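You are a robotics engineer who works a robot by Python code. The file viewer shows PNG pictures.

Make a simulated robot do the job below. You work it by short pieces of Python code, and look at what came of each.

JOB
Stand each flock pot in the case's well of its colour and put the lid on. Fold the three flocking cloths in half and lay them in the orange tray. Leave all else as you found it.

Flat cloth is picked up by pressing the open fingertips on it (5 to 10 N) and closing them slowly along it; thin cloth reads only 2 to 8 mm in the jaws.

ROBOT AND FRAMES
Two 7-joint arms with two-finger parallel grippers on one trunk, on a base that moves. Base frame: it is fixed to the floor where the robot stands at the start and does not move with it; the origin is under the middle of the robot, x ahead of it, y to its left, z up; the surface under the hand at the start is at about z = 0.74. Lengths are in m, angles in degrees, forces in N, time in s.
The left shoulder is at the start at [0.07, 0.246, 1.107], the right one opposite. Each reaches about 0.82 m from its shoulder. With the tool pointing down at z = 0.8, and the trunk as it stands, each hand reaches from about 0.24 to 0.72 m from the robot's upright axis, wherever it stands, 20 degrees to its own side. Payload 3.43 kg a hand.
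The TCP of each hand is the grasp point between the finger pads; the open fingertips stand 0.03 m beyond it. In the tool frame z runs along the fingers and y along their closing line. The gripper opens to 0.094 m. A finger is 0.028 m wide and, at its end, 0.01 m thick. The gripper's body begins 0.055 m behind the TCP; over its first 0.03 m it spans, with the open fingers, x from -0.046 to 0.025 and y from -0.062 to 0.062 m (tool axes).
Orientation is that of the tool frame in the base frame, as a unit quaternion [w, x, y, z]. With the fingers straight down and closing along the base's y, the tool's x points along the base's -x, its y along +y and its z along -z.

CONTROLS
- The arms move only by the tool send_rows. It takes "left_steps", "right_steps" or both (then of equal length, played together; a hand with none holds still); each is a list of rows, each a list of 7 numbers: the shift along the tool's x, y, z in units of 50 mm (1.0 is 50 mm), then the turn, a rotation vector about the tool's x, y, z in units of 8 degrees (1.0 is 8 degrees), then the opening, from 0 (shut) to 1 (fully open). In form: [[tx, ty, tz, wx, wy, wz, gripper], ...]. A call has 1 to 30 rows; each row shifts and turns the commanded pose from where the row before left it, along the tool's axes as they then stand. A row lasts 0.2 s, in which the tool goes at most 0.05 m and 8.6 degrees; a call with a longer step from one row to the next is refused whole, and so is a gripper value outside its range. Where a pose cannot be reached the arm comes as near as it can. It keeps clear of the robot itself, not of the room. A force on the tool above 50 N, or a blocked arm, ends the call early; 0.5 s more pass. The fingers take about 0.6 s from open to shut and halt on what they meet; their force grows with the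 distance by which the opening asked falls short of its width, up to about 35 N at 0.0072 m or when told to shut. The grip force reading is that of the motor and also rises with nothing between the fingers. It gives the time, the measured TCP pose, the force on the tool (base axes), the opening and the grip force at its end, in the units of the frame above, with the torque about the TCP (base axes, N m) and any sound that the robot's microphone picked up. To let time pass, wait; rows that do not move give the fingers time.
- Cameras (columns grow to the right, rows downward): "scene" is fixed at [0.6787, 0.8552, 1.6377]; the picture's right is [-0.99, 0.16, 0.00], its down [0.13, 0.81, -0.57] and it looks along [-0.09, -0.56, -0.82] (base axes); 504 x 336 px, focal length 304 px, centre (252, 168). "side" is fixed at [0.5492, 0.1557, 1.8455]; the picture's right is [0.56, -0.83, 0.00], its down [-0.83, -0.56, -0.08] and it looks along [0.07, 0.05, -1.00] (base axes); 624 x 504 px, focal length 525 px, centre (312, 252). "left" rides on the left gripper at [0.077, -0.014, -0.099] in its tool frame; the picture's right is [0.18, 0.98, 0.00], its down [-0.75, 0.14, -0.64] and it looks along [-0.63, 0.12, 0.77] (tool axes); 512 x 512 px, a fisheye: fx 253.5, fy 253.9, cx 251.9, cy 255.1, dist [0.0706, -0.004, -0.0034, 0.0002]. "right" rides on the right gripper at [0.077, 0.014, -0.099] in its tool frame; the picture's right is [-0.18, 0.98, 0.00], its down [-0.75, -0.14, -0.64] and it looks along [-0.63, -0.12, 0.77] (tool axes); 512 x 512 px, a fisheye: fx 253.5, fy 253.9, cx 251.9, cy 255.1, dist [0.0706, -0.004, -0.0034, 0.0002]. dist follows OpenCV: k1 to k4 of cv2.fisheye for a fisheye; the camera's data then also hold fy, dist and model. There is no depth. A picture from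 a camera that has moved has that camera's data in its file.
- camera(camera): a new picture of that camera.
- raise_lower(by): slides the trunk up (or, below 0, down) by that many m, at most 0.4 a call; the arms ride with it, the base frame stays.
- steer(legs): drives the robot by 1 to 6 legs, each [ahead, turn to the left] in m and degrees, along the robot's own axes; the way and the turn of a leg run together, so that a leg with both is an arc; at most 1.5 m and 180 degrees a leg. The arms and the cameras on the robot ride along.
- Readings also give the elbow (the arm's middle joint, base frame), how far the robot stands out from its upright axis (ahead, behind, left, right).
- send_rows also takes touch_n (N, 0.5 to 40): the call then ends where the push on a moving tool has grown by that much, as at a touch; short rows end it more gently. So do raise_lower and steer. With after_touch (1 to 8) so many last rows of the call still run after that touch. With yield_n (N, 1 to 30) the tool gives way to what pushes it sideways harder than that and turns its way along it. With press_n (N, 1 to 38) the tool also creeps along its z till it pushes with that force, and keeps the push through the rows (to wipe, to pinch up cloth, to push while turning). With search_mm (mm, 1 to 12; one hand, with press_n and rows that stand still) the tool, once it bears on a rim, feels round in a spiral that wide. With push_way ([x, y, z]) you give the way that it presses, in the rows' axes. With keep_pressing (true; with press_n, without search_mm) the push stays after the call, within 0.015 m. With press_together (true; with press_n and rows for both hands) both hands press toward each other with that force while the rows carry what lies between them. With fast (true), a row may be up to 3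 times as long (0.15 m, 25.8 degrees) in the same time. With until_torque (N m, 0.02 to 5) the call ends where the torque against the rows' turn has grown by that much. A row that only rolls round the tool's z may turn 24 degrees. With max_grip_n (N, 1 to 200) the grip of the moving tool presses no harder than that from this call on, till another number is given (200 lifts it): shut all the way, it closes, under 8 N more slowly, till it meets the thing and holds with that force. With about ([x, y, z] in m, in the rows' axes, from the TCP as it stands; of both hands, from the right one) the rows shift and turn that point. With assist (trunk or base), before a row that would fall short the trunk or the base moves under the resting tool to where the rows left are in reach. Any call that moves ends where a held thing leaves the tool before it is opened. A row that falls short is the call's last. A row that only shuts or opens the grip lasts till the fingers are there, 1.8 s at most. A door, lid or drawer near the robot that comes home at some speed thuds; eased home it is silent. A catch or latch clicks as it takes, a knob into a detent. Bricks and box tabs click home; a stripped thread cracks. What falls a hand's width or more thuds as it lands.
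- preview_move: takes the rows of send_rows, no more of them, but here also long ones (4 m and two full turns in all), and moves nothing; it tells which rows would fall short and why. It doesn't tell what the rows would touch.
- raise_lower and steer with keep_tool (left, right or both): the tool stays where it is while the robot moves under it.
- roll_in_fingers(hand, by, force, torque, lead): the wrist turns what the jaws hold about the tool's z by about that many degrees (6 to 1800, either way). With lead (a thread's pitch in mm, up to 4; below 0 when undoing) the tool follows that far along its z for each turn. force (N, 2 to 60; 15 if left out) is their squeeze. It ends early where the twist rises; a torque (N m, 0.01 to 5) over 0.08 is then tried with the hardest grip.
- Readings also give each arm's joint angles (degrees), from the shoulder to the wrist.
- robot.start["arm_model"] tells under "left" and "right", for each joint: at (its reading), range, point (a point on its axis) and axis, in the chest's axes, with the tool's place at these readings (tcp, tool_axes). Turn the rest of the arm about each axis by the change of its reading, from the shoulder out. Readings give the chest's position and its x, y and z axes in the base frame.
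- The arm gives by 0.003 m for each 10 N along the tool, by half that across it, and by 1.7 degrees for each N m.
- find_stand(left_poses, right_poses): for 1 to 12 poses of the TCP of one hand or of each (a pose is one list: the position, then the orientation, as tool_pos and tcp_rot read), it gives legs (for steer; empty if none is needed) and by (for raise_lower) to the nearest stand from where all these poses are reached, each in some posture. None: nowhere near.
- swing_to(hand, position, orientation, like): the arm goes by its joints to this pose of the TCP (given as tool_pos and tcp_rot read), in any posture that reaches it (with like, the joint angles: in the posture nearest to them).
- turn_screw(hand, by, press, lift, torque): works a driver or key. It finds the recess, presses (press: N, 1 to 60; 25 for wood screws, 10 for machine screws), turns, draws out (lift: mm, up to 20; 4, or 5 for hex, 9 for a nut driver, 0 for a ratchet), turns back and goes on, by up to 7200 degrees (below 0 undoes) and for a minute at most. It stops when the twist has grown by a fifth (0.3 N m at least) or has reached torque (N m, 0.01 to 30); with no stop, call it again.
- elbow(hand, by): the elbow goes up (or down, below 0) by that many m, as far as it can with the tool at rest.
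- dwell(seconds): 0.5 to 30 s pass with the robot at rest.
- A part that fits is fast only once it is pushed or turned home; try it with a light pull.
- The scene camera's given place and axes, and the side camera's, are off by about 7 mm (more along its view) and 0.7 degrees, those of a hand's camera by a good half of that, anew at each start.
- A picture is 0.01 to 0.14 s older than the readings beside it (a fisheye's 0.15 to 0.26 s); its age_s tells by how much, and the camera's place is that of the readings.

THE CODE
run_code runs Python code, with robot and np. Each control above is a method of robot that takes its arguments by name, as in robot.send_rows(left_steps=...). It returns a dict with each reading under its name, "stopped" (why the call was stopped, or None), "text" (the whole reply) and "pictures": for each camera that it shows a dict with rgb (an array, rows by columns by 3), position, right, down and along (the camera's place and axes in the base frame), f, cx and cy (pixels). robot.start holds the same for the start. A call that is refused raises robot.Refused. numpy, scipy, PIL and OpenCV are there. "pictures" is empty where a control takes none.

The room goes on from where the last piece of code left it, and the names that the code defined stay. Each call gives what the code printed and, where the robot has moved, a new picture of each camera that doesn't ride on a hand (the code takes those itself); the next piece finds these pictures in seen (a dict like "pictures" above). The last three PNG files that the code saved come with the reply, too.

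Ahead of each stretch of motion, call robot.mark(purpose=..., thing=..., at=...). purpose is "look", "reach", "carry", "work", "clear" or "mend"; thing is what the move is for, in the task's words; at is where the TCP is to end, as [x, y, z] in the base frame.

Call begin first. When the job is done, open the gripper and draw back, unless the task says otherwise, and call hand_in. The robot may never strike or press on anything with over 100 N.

Request:
begin()

```text
The code runs in /workdir/runs/start0.
clock: 0.0
left_tool_pos: [0.3666, 0.3015, 0.9387]
left_tcp_rot: [0.0, 0.0, 1.0, 0.0]
left_contact_force: [0.0, 0.0, 0.0]
left_moment: [0.0, 0.0, 0.0]
left_gripper_width: 0.0941
left_finger_force: 0.0
left_joint angles: [163.9, -19.0, -17.1, 133.8, 47.8, -47.8, -27.8]
left_elbow: [0.174, 0.161, 1.365]
right_tool_pos: [0.594, 0.0002, 0.9476]
right_tcp_rot: [-0.001, 0.0, 1.0, 0.0]
right_contact_force: [0.0, 0.0, 0.0]
right_moment: [0.0, 0.0, 0.0]
right_gripper_width: 0.0941
right_finger_force: 0.0
right_joint angles: [109.1, 0.6, 60.5, 55.6, 94.5, 94.1, -161.6]
right_elbow: [0.349, -0.223, 1.188]
trunk travel left (down, up): [-0.687, 0.153]
robot x, y, heading: [-0.0003, 0.0017, 0.0]
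stands out: [0.65, 0.27, 0.36, 0.31]
chest position: [0.0002, -0.0, 1.1069]
chest axes: [[1.0, 0.0, -0.0002], [0.0, 1.0, 0.0], [0.0002, 0.0, 1.0]]
at 0 s; pictures: scene, side
```

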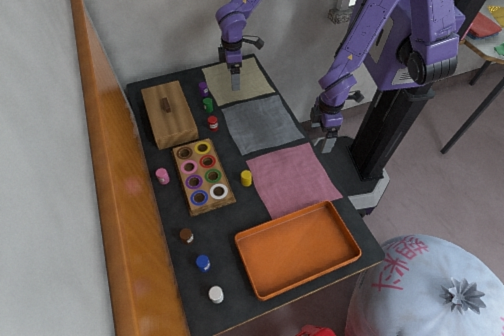

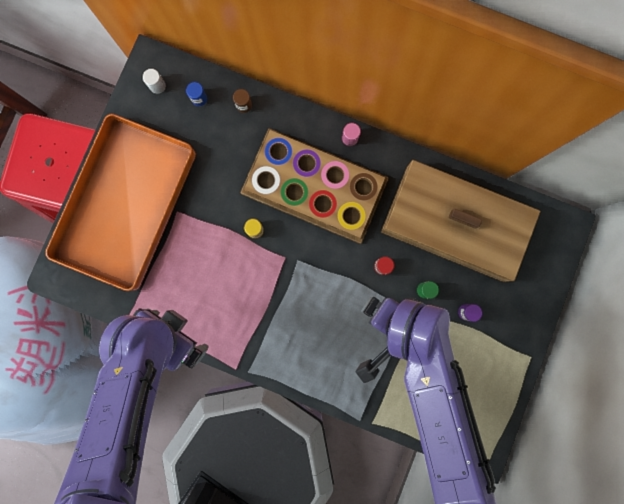

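```python
import numpy as np, cv2, json
from PIL import Image
print({k:(v if k not in ('pictures','text') else '...') for k,v in robot.start.items()})
P0 = robot.start['pictures']
for k,v in P0.items():
    print(k, {a:(b if a!='rgb' else b.shape) for a,b in v.items()})
def up(rgb, name, s=3, box=None):
    im = Image.fromarray(np.asarray(rgb).astype(np.uint8))
    if box: im = im.crop(box)
    im = im.resize((int(im.width*s), int(im.height*s)), Image.BICUBIC)
    im.save(name)
up(P0['side']['rgb'],'side0.png',2.5)
up(P0['scene']['rgb'],'scene0.png',4,(100,20,420,336))
L = robot.camera(camera='left'); R = robot.camera(camera='right')
print(L.keys()); print(L['text'])
a = np.hstack([L['pictures']['left']['rgb'],R['pictures']['right']['rgb']])
up(a,'hands0.png',1.5)
print({a:(b if a!='rgb' else b.shape) for a,b in L['pictures']['left'].items()})
```

```text
{'stopped': None, 'text': '...', 'clock': 0.0, 'left_tool_pos': [0.3666, 0.3015, 0.9387], 'left_tcp_rot': [0.0, 0.0, 1.0, 0.0], 'left_contact_force': [0.0, 0.0, 0.0], 'left_moment': [0.0, 0.0, 0.0], 'left_gripper_width': 0.0941, 'left_finger_force': 0.0, 'left_joint angles': [163.9, -19.0, -17.1, 133.8, 47.8, -47.8, -27.8], 'left_elbow': [0.174, 0.161, 1.365], 'right_tool_pos': [0.594, 0.0002, 0.9476], 'right_tcp_rot': [-0.001, 0.0, 1.0, 0.0], 'right_contact_force': [0.0, 0.0, 0.0], 'right_moment': [0.0, 0.0, 0.0], 'right_gripper_width': 0.0941, 'right_finger_force': 0.0, 'right_joint angles': [109.1, 0.6, 60.5, 55.6, 94.5, 94.1, -161.6], 'right_elbow': [0.349, -0.223, 1.188], 'trunk travel left (down, up)': [-0.687, 0.153], 'robot x, y, heading': [-0.0003, 0.0017, 0.0], 'stands out': [0.65, 0.27, 0.36, 0.31], 'chest position': [0.0002, -0.0, 1.1069], 'chest axes': [[1.0, 0.0, -0.0002], [0.0, 1.0, 0.0], [0.0002, 0.0, 1.0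]], 'pictures': '...', 'arm_model': {'left': {'at': [163.93, -18.95, -17.09, 133.79, 47.8, -47.8, -27.82], 'range': [[-66.0, 170.0], [-23.0, 147.0], [-147.0, 147.0], [2.0, 144.0], [-164.0, 164.0], [-164.0, 164.0], [-172.0, 172.0]], 'point': [[0.0698, 0.1771, 0.0001], [0.0698, 0.2463, 0.0001], [0.0925, 0.2181, 0.079], [0.1736, 0.1605, 0.2581], [0.2522, 0.2048, 0.1934], [0.3662, 0.3015, 0.0219], [0.3662, 0.3015, -0.0331]], 'axis': [[0.0, -1.0, 0.0], [-0.961, 0.0, 0.2767], [-0.2617, 0.3247, -0.9089], [-0.1964, 0.9041, 0.3796], [-0.5011, -0.4253, 0.7537], [0.4043, -0.7656, 0.5004], [-0.0004, 0.0001, 1.0]], 'slides': [False, False, False, False, False, False, False], 'tcp': [0.3663, 0.3015, -0.1681], 'tool_axes': [[-1.0, -0.0005, -0.0004], [-0.0005, 1.0, -0.0001], [0.0004, -0.0001, -1.0]]}, 'right': {'at': [109.07, 0.57, 60.51, 55.63, 94.54, 94.14, -161.62], 'range': [[-66.0, 170.0], [-23.0, 147.0], [-147.0, 147.0], [2.0, 144.0], [-164.0, 164.0], [-164.0, 164.0], [-172.0, 172.0]], 'point': [[0.0698, -0.1771, 0.0001], [0.0698, -0.2463, 0.0001], [0.1519, -0.2471, 0.0285], [0.3484, -0.2234, 0.081], [0.4408, -0.1619, 0.0757], [0.5939, 0.0002, 0.0309], [0.5938, 0.0002, -0.0241]], 'axis': [[0.0, -1.0, 0.0], [0.3269, 0.0, -0.945], [0.945, -0.01, 0.3269], [-0.28, 0.4922, 0.8242], [0.6731, 0.7128, -0.197], [-0.2734, 0.8216, -0.5002], [-0.0011, -0.0004, -1.0]], 'slides': [False, False, False, False, False, False, False], 'tcp': [0.5937, 0.0002, -0.1591], 'tool_axes': [[-1.0, 0.0002, 0.0011], [0.0002, 1.0, -0.0004], [-0.0011, -0.0004, -1.0]]}}}
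scene {'position': array([0.6787, 0.8552, 1.6377]), 'right': array([-0.987 ,  0.1606,  0.    ]), 'down': array([ 0.1322,  0.8126, -0.5676]), 'along': array([-0.0911, -0.5602, -0.8233]), 'f': 304.4, 'cx': 252.0, 'cy': 168.0, 'age_s': 0.072, 'rgb': (336, 504, 3)}
right {'position': array([0.5164, 0.0152, 1.0474]), 'right': array([ 0.1847,  0.9828, -0.0012]), 'down': array([ 0.7561, -0.1414,  0.6391]), 'along': array([ 0.6279, -0.1189, -0.7691]), 'f': 253.5, 'cx': 251.9, 'cy': 255.1, 'fy': 253.9, 'dist': array([ 0.0706, -0.004 , -0.0034,  0.0002]), 'model': 'fisheye', 'age_s': 0.23, 'rgb': (512, 512, 3)}
left {'position': array([0.2897, 0.2864, 1.0379]), 'right': array([-1.842e-01,  9.829e-01,  4.000e-04]), 'down': array([0.7552, 0.1411, 0.6402]), 'along': array([ 0.6292,  0.1182, -0.7682]), 'f': 253.5, 'cx': 251.9, 'cy': 255.1, 'fy': 253.9, 'dist': array([ 0.0706, -0.004 , -0.0034,  0.0002]), 'model': 'fisheye', 'age_s': 0.253, 'rgb': (512, 512, 3)}
side {'position': array([0.5492, 0.1557, 1.8455]), 'right': array([ 0.5597, -0.8287,  0.    ]), 'down': array([-0.826 , -0.5578, -0.0809]), 'along': array([ 0.067 ,  0.0453, -0.9967]), 'f': 525.1, 'cx': 312.0, 'cy': 252.0, 'age_s': 0.042, 'rgb': (504, 624, 3)}
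dict_keys(['stopped', 'text', 'taken', 'pictures'])
taken
{'position': array([0.2897, 0.2864, 1.0379]), 'right': array([-1.842e-01,  9.829e-01,  4.000e-04]), 'down': array([0.7552, 0.1411, 0.6402]), 'along': array([ 0.6292,  0.1182, -0.7682]), 'f': 253.5, 'cx': 251.9, 'cy': 255.1, 'fy': 253.9, 'dist': array([ 0.0706, -0.004 , -0.0034,  0.0002]), 'model': 'fisheye', 'age_s': 0.253, 'rgb': (512, 512, 3)}
at 0 s; pictures: side0.png, scene0.png, hands0.png
```

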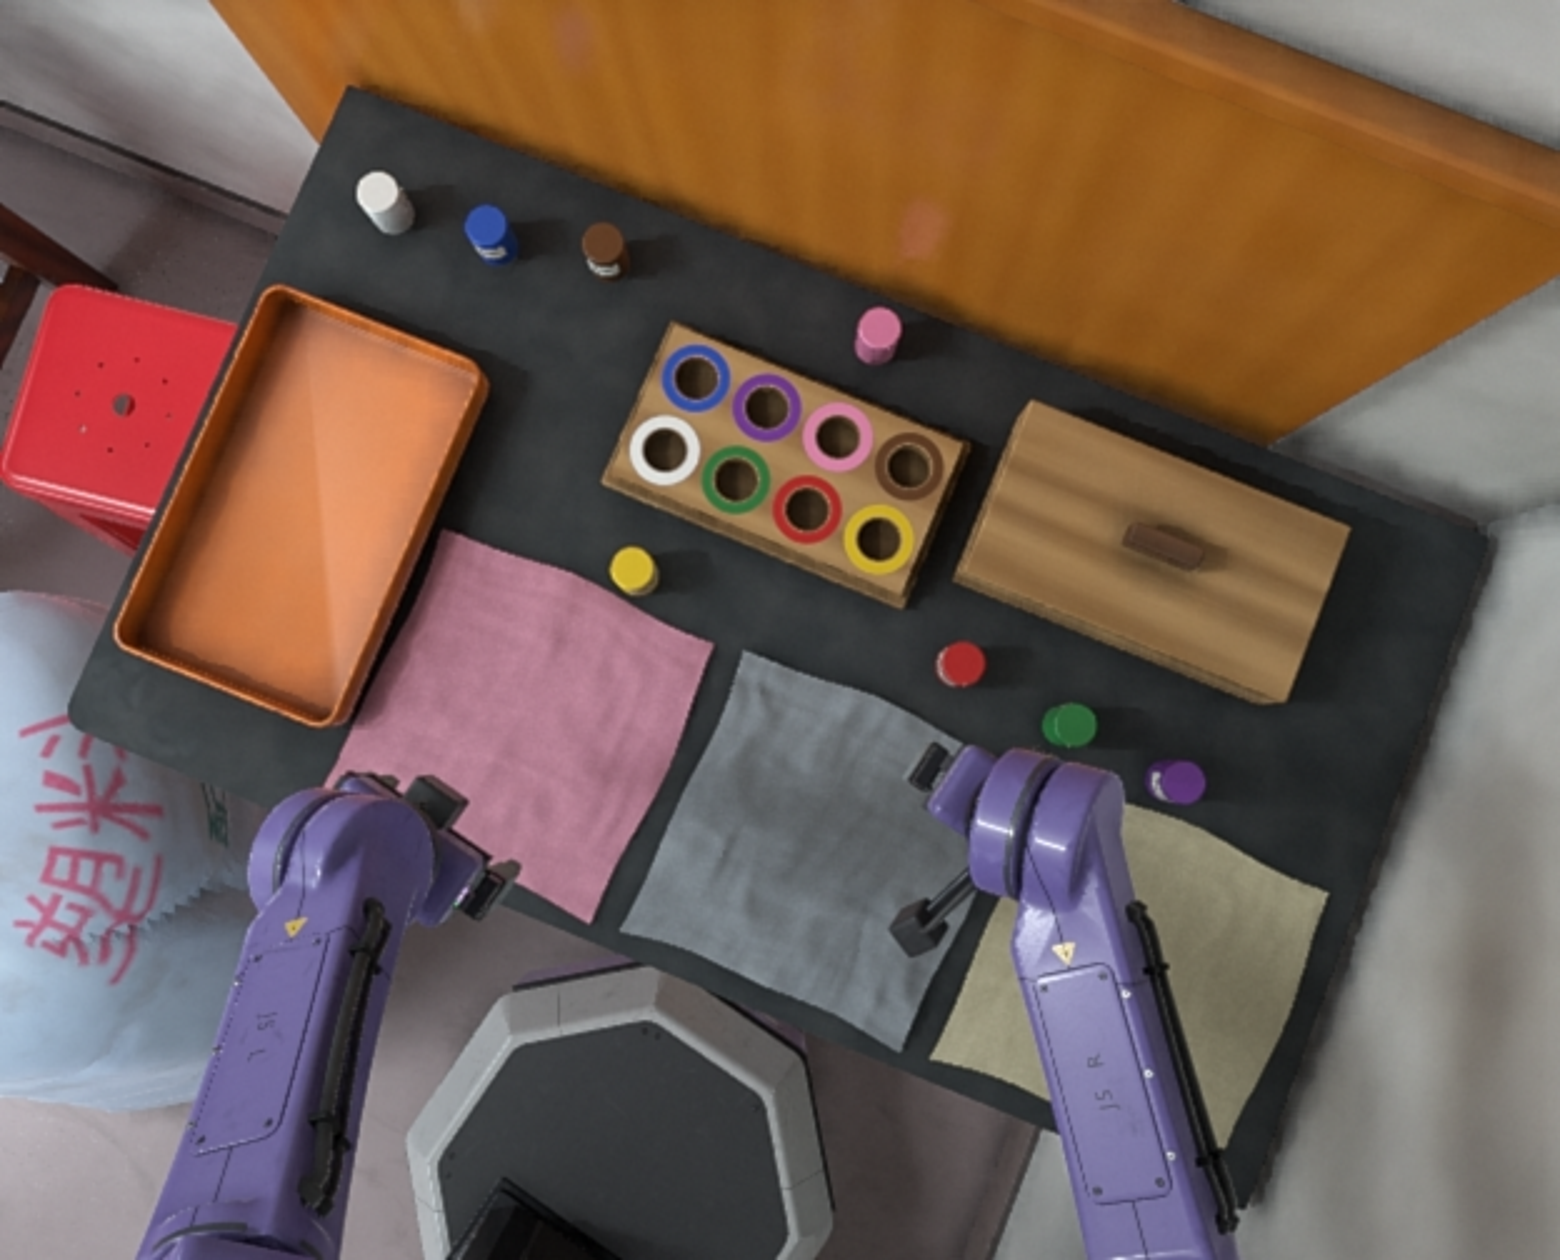

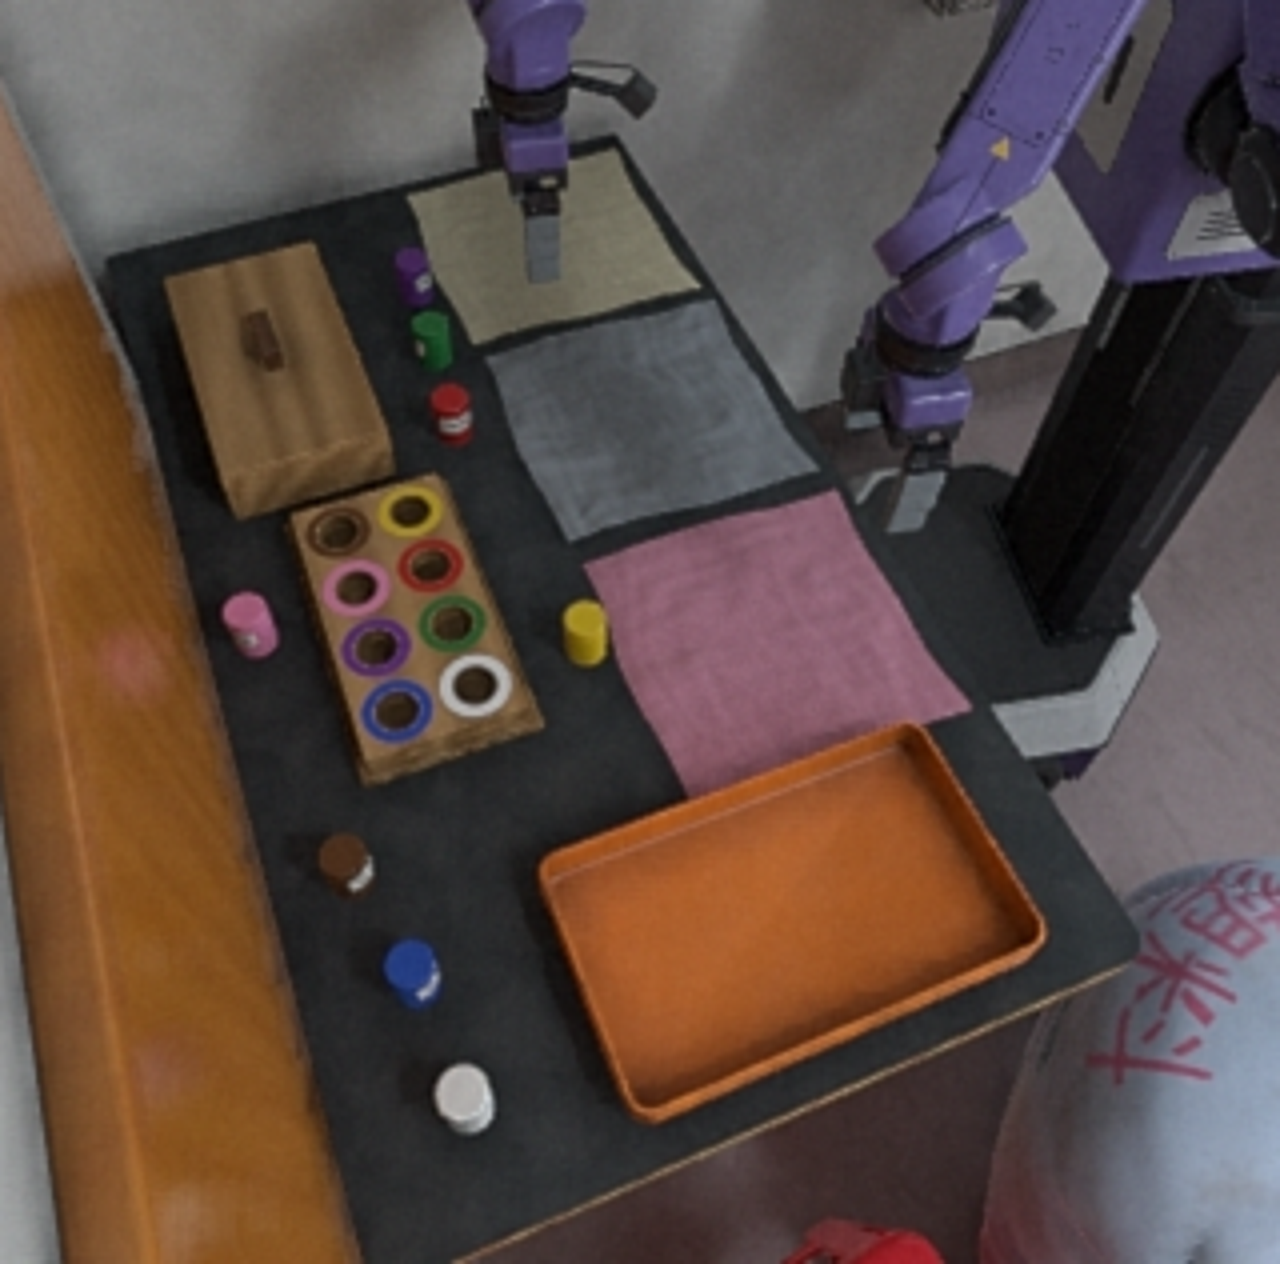

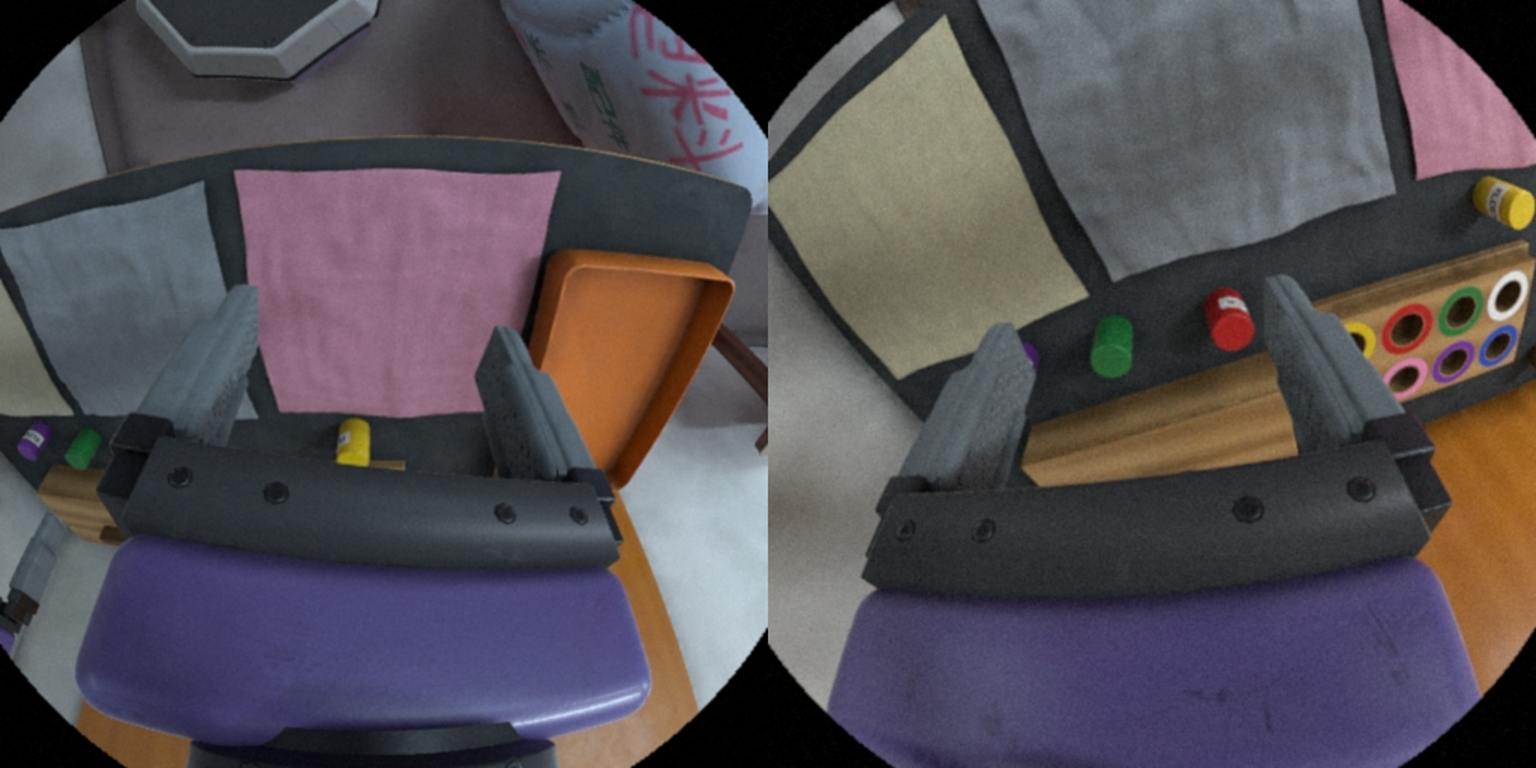

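```python
from scipy.spatial.transform import Rotation as Rot
from scipy.optimize import least_squares
def ray(c,u,v):
    u=float(u);v=float(v)
    if c.get('model')=='fisheye':
        x=(u-c['cx'])/c['f']; y=(v-c['cy'])/c['fy']
        td=np.hypot(x,y); k=c['dist']; t=td
        for i in range(20):
            f=t*(1+k[0]*t**2+k[1]*t**4+k[2]*t**6+k[3]*t**8)-td
            df=1+3*k[0]*t**2+5*k[1]*t**4+7*k[2]*t**6+9*k[3]*t**8
            t-=f/df
        s=np.sin(t)/td if td>1e-9 else 1
        d=np.array([x*s,y*s,np.cos(t)])
    else:
        d=np.array([(u-c['cx'])/c['f'],(v-c['cy'])/c['f'],1.])
    d=d[0]*np.array(c['right'])+d[1]*np.array(c['down'])+d[2]*np.array(c['along'])
    return np.array(c['position'],float), d/np.linalg.norm(d)
def proj(c,P):
    P=np.asarray(P,float); q=P-np.array(c['position'])
    x=q@np.array(c['right']); y=q@np.array(c['down']); z=q@np.array(c['along'])
    if c.get('model')=='fisheye':
        r=np.hypot(x,y); t=np.arctan2(r,z); k=c['dist']
        td=t*(1+k[0]*t**2+k[1]*t**4+k[2]*t**6+k[3]*t**8)
        s=td/np.maximum(r,1e-12)
        return np.stack([c['cx']+c['f']*x*s, c['cy']+c['fy']*y*s],-1)
    return np.stack([c['cx']+c['f']*x/z, c['cy']+c['f']*y/z],-1)
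def onz(c,u,v,z):
    o,d=ray(c,u,v); return o+d*(z-o[2])/d[2]
def tri(obs):
    A=np.zeros((3,3));b=np.zeros(3)
    rs=[ray(*o) for o in obs]
    for o,d in rs:
        M=np.eye(3)-np.outer(d,d);A+=M;b+=M@o
    p=np.linalg.solve(A,b)
    return p,[round(float(np.linalg.norm(np.cross(p-o,d))),4) for o,d in rs]
np.set_printoptions(precision=4,suppress=True,linewidth=160)
SD=P0['side'];SC=P0['scene'];HL0=P0['left'];HR0=P0['right']
def sd(u,v): return (SD,(u+.5)/2.5-.5,(v+.5)/2.5-.5)
def sc(u,v): return (SC,(u+.5)/4-.5+100,(v+.5)/4-.5+20)
pts={'white':((379,191),(463,1093)),'blue':((486,227),(411,966)),'brown':((603,244),(343,859)),'pink':((879,328),(246,611)),'yellow':((632,568),(585,618)),'red':((963,663),(450,400)),'green':((1075,724),(430,326)),'purple':((1183,782),(411,262)),
'w_blue':((696,377),(397,710)),'w_purple':((767,407),(377,647)),'w_pink':((838,437),(356,588)),'w_brown':((909,466),(337,532)),'w_white':((665,450),(475,685)),'w_green':((736,479),(452,623)),'w_red':((807,509),(430,565)),'w_yellow':((879,539),(409,510)),
'pinkFR':((713,644),(584,565)),'pinkNR':((592,922),(838,490)),'greyFL':((743,651),(570,542)),'greyNL':((622,930),(820,470)),'greyNR':((902,1052),(713,299)),'tanNL':((930,1058),(701,289)),'tanFR':((1329,893),(408,197)),
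'lidFL':((1032,401),(228,491)),'lidFR':((1351,527),(165,278)),'lidNR':((1288,699),(314,243)),'lidNL':((968,571),(388,436)),'knob':((1168,546),(262,335))}
for k,(a,b) in pts.items():
    print(k,*tri([sd(*a),sc(*b)]))
up(SD['rgb'],'a.png',7,(230,110,400,260))
up(SD['rgb'],'b.png',7,(360,140,560,330))
up(SC['rgb'],'c.png',8,(130,70,270,225))
```

```text
white [0.7362 0.6666 0.8248] [0.0055, 0.0055]
blue [0.7621 0.5798 0.8216] [0.0069, 0.0069]
brown [0.8042 0.4951 0.8189] [0.0073, 0.0073]
pink [0.8714 0.2725 0.8222] [0.0086, 0.0086]
yellow [0.6027 0.3247 0.8259] [0.0094, 0.0094]
red [0.6872 0.069  0.8237] [0.0107, 0.0107]
green [ 0.6969 -0.0292  0.8245] [0.0114, 0.0114]
purple [ 0.7073 -0.123   0.8246] [0.0126, 0.0126]
w_blue [0.7592 0.3738 0.8071] [0.0083, 0.0083]
w_purple [0.7714 0.3127 0.8059] [0.0085, 0.0085]
w_pink [0.7844 0.2516 0.8052] [0.0097, 0.0097]
w_brown [0.7972 0.1911 0.8061] [0.0103, 0.0103]
w_white [0.6966 0.3606 0.8062] [0.0089, 0.0089]
w_green [0.7092 0.3    0.8069] [0.0091, 0.0091]
w_red [0.7216 0.2392 0.8072] [0.0098, 0.0098]
w_yellow [0.7343 0.178  0.8077] [0.0105, 0.0105]
pinkFR [0.591  0.242  0.7829] [0.0102, 0.0102]
pinkNR [0.3527 0.1963 0.7846] [0.0092, 0.0092]
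greyFL [0.5998 0.2184 0.7869] [0.0102, 0.0102]
greyNL [0.3624 0.1727 0.787 ] [0.0103, 0.0103]
greyNR [ 0.4102 -0.0634  0.7889] [0.0123, 0.0123]
tanNL [ 0.4179 -0.0853  0.784 ] [0.0122, 0.0122]
tanFR [ 0.7046 -0.2782  0.7846] [0.0132, 0.0132]
lidFL [0.8905 0.1388 0.8166] [0.0072, 0.0072]
lidFR [ 0.9444 -0.1215  0.8368] [0.0119, 0.0119]
lidNR [ 0.8022 -0.1523  0.8364] [0.0104, 0.0104]
lidNL [0.7473 0.106  0.8262] [0.0087, 0.0087]
knob [ 0.8475 -0.0088  0.8537] [0.0123, 0.0123]
at 0 s; pictures: a.png, b.png, c.png
```

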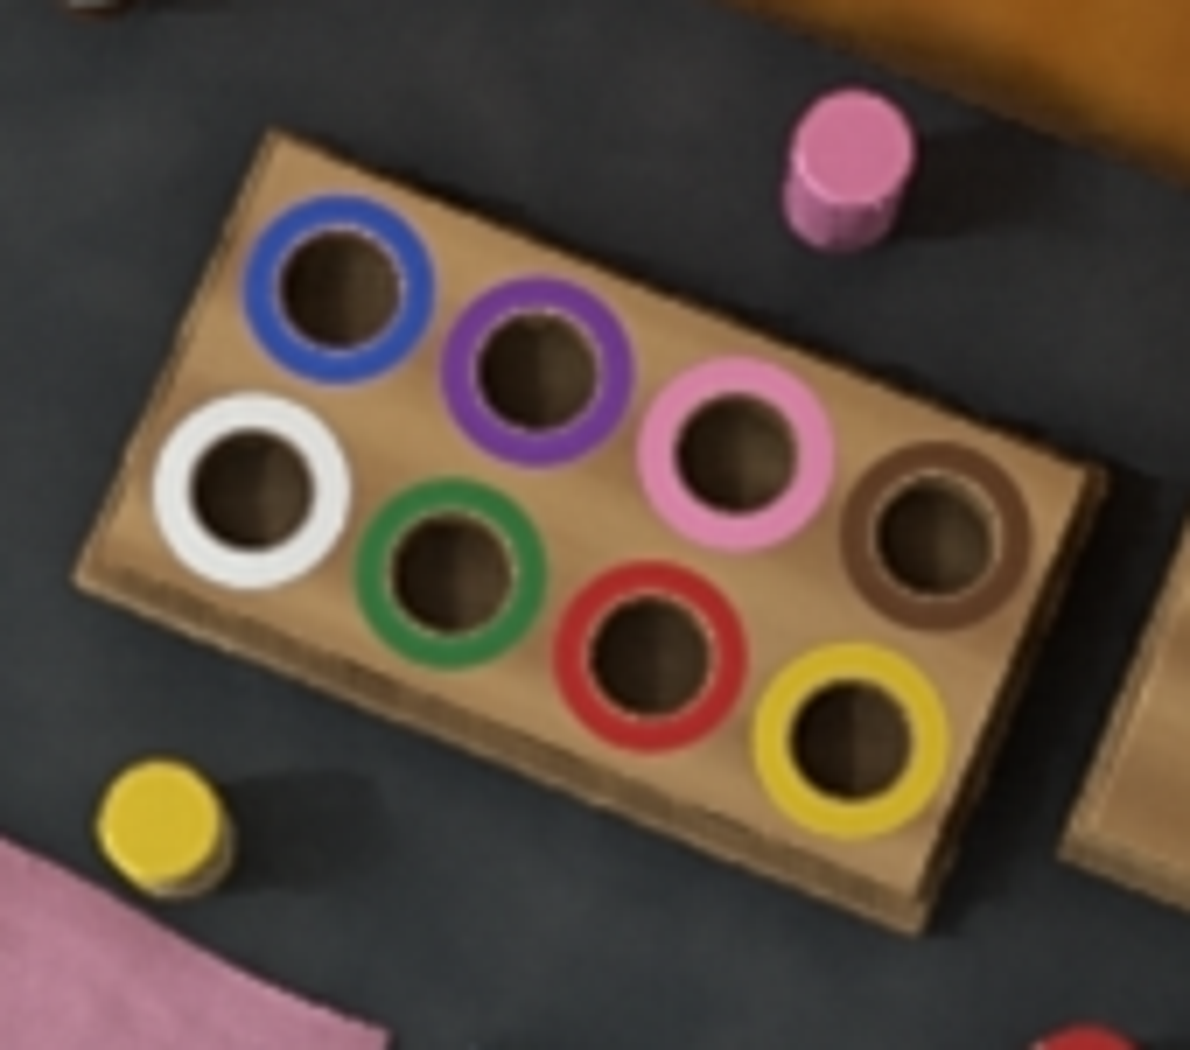

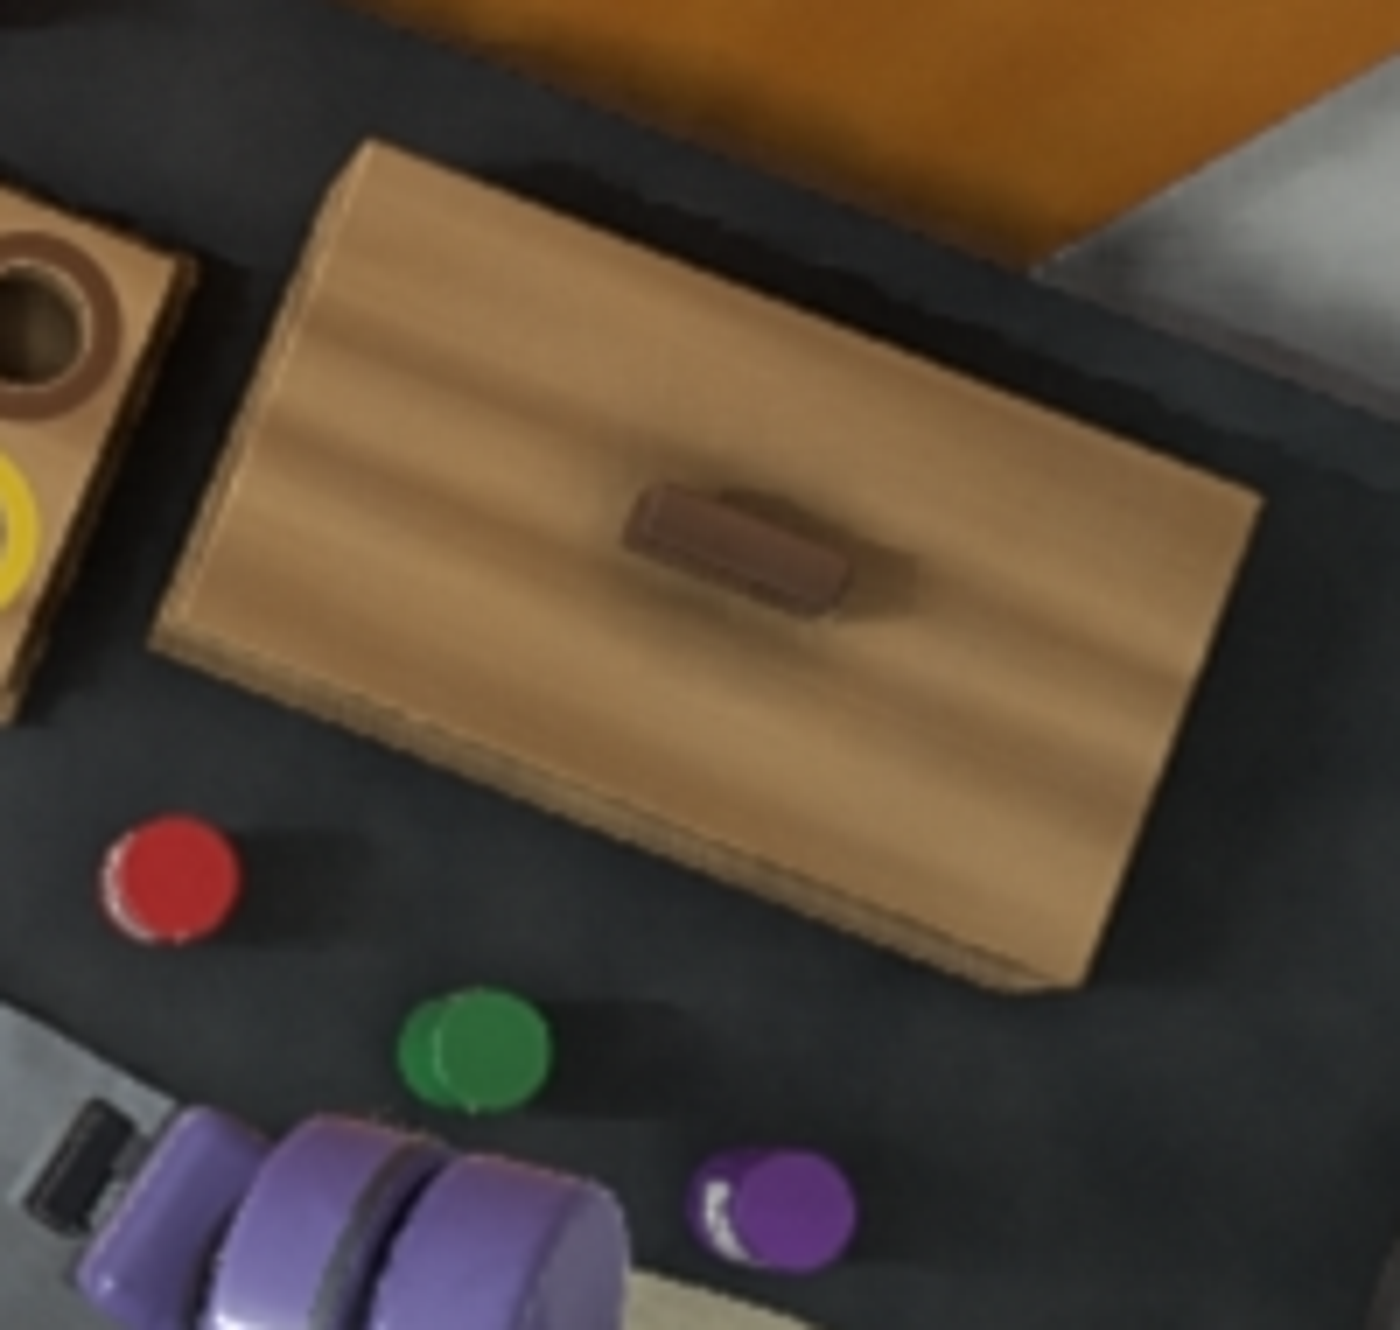

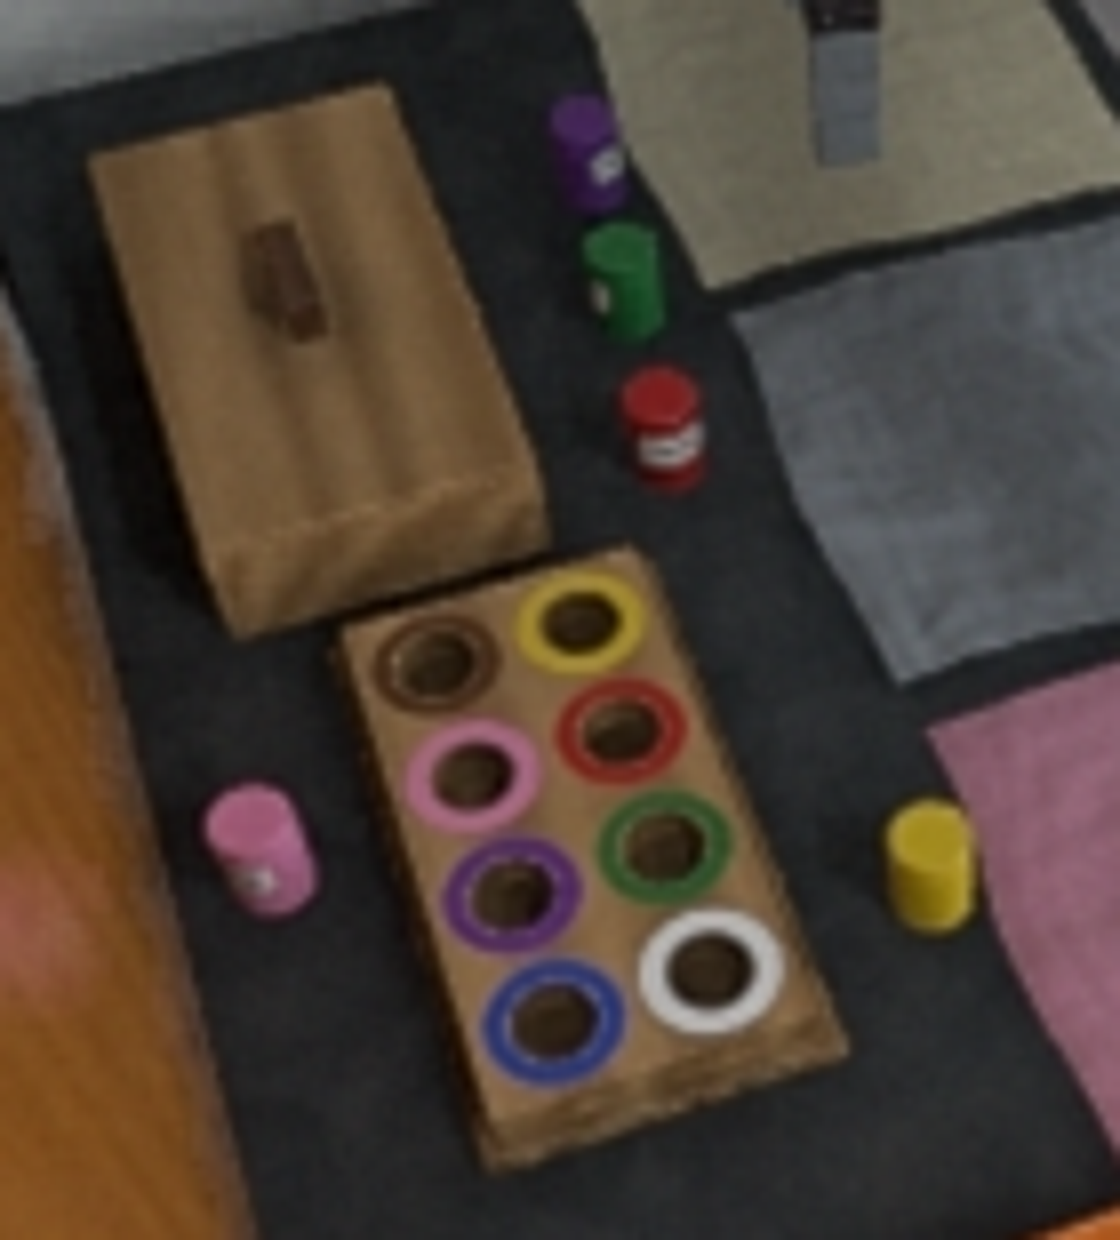

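```python
up(HL0['rgb'],'a.png',3,(0,60,512,400))
up(HR0['rgb'],'b.png',3,(0,0,512,360))
up(HR0['rgb'],'c.png',7,(330,90,512,300))
```

```text
at 0 s; pictures: a.png, b.png, c.png
```

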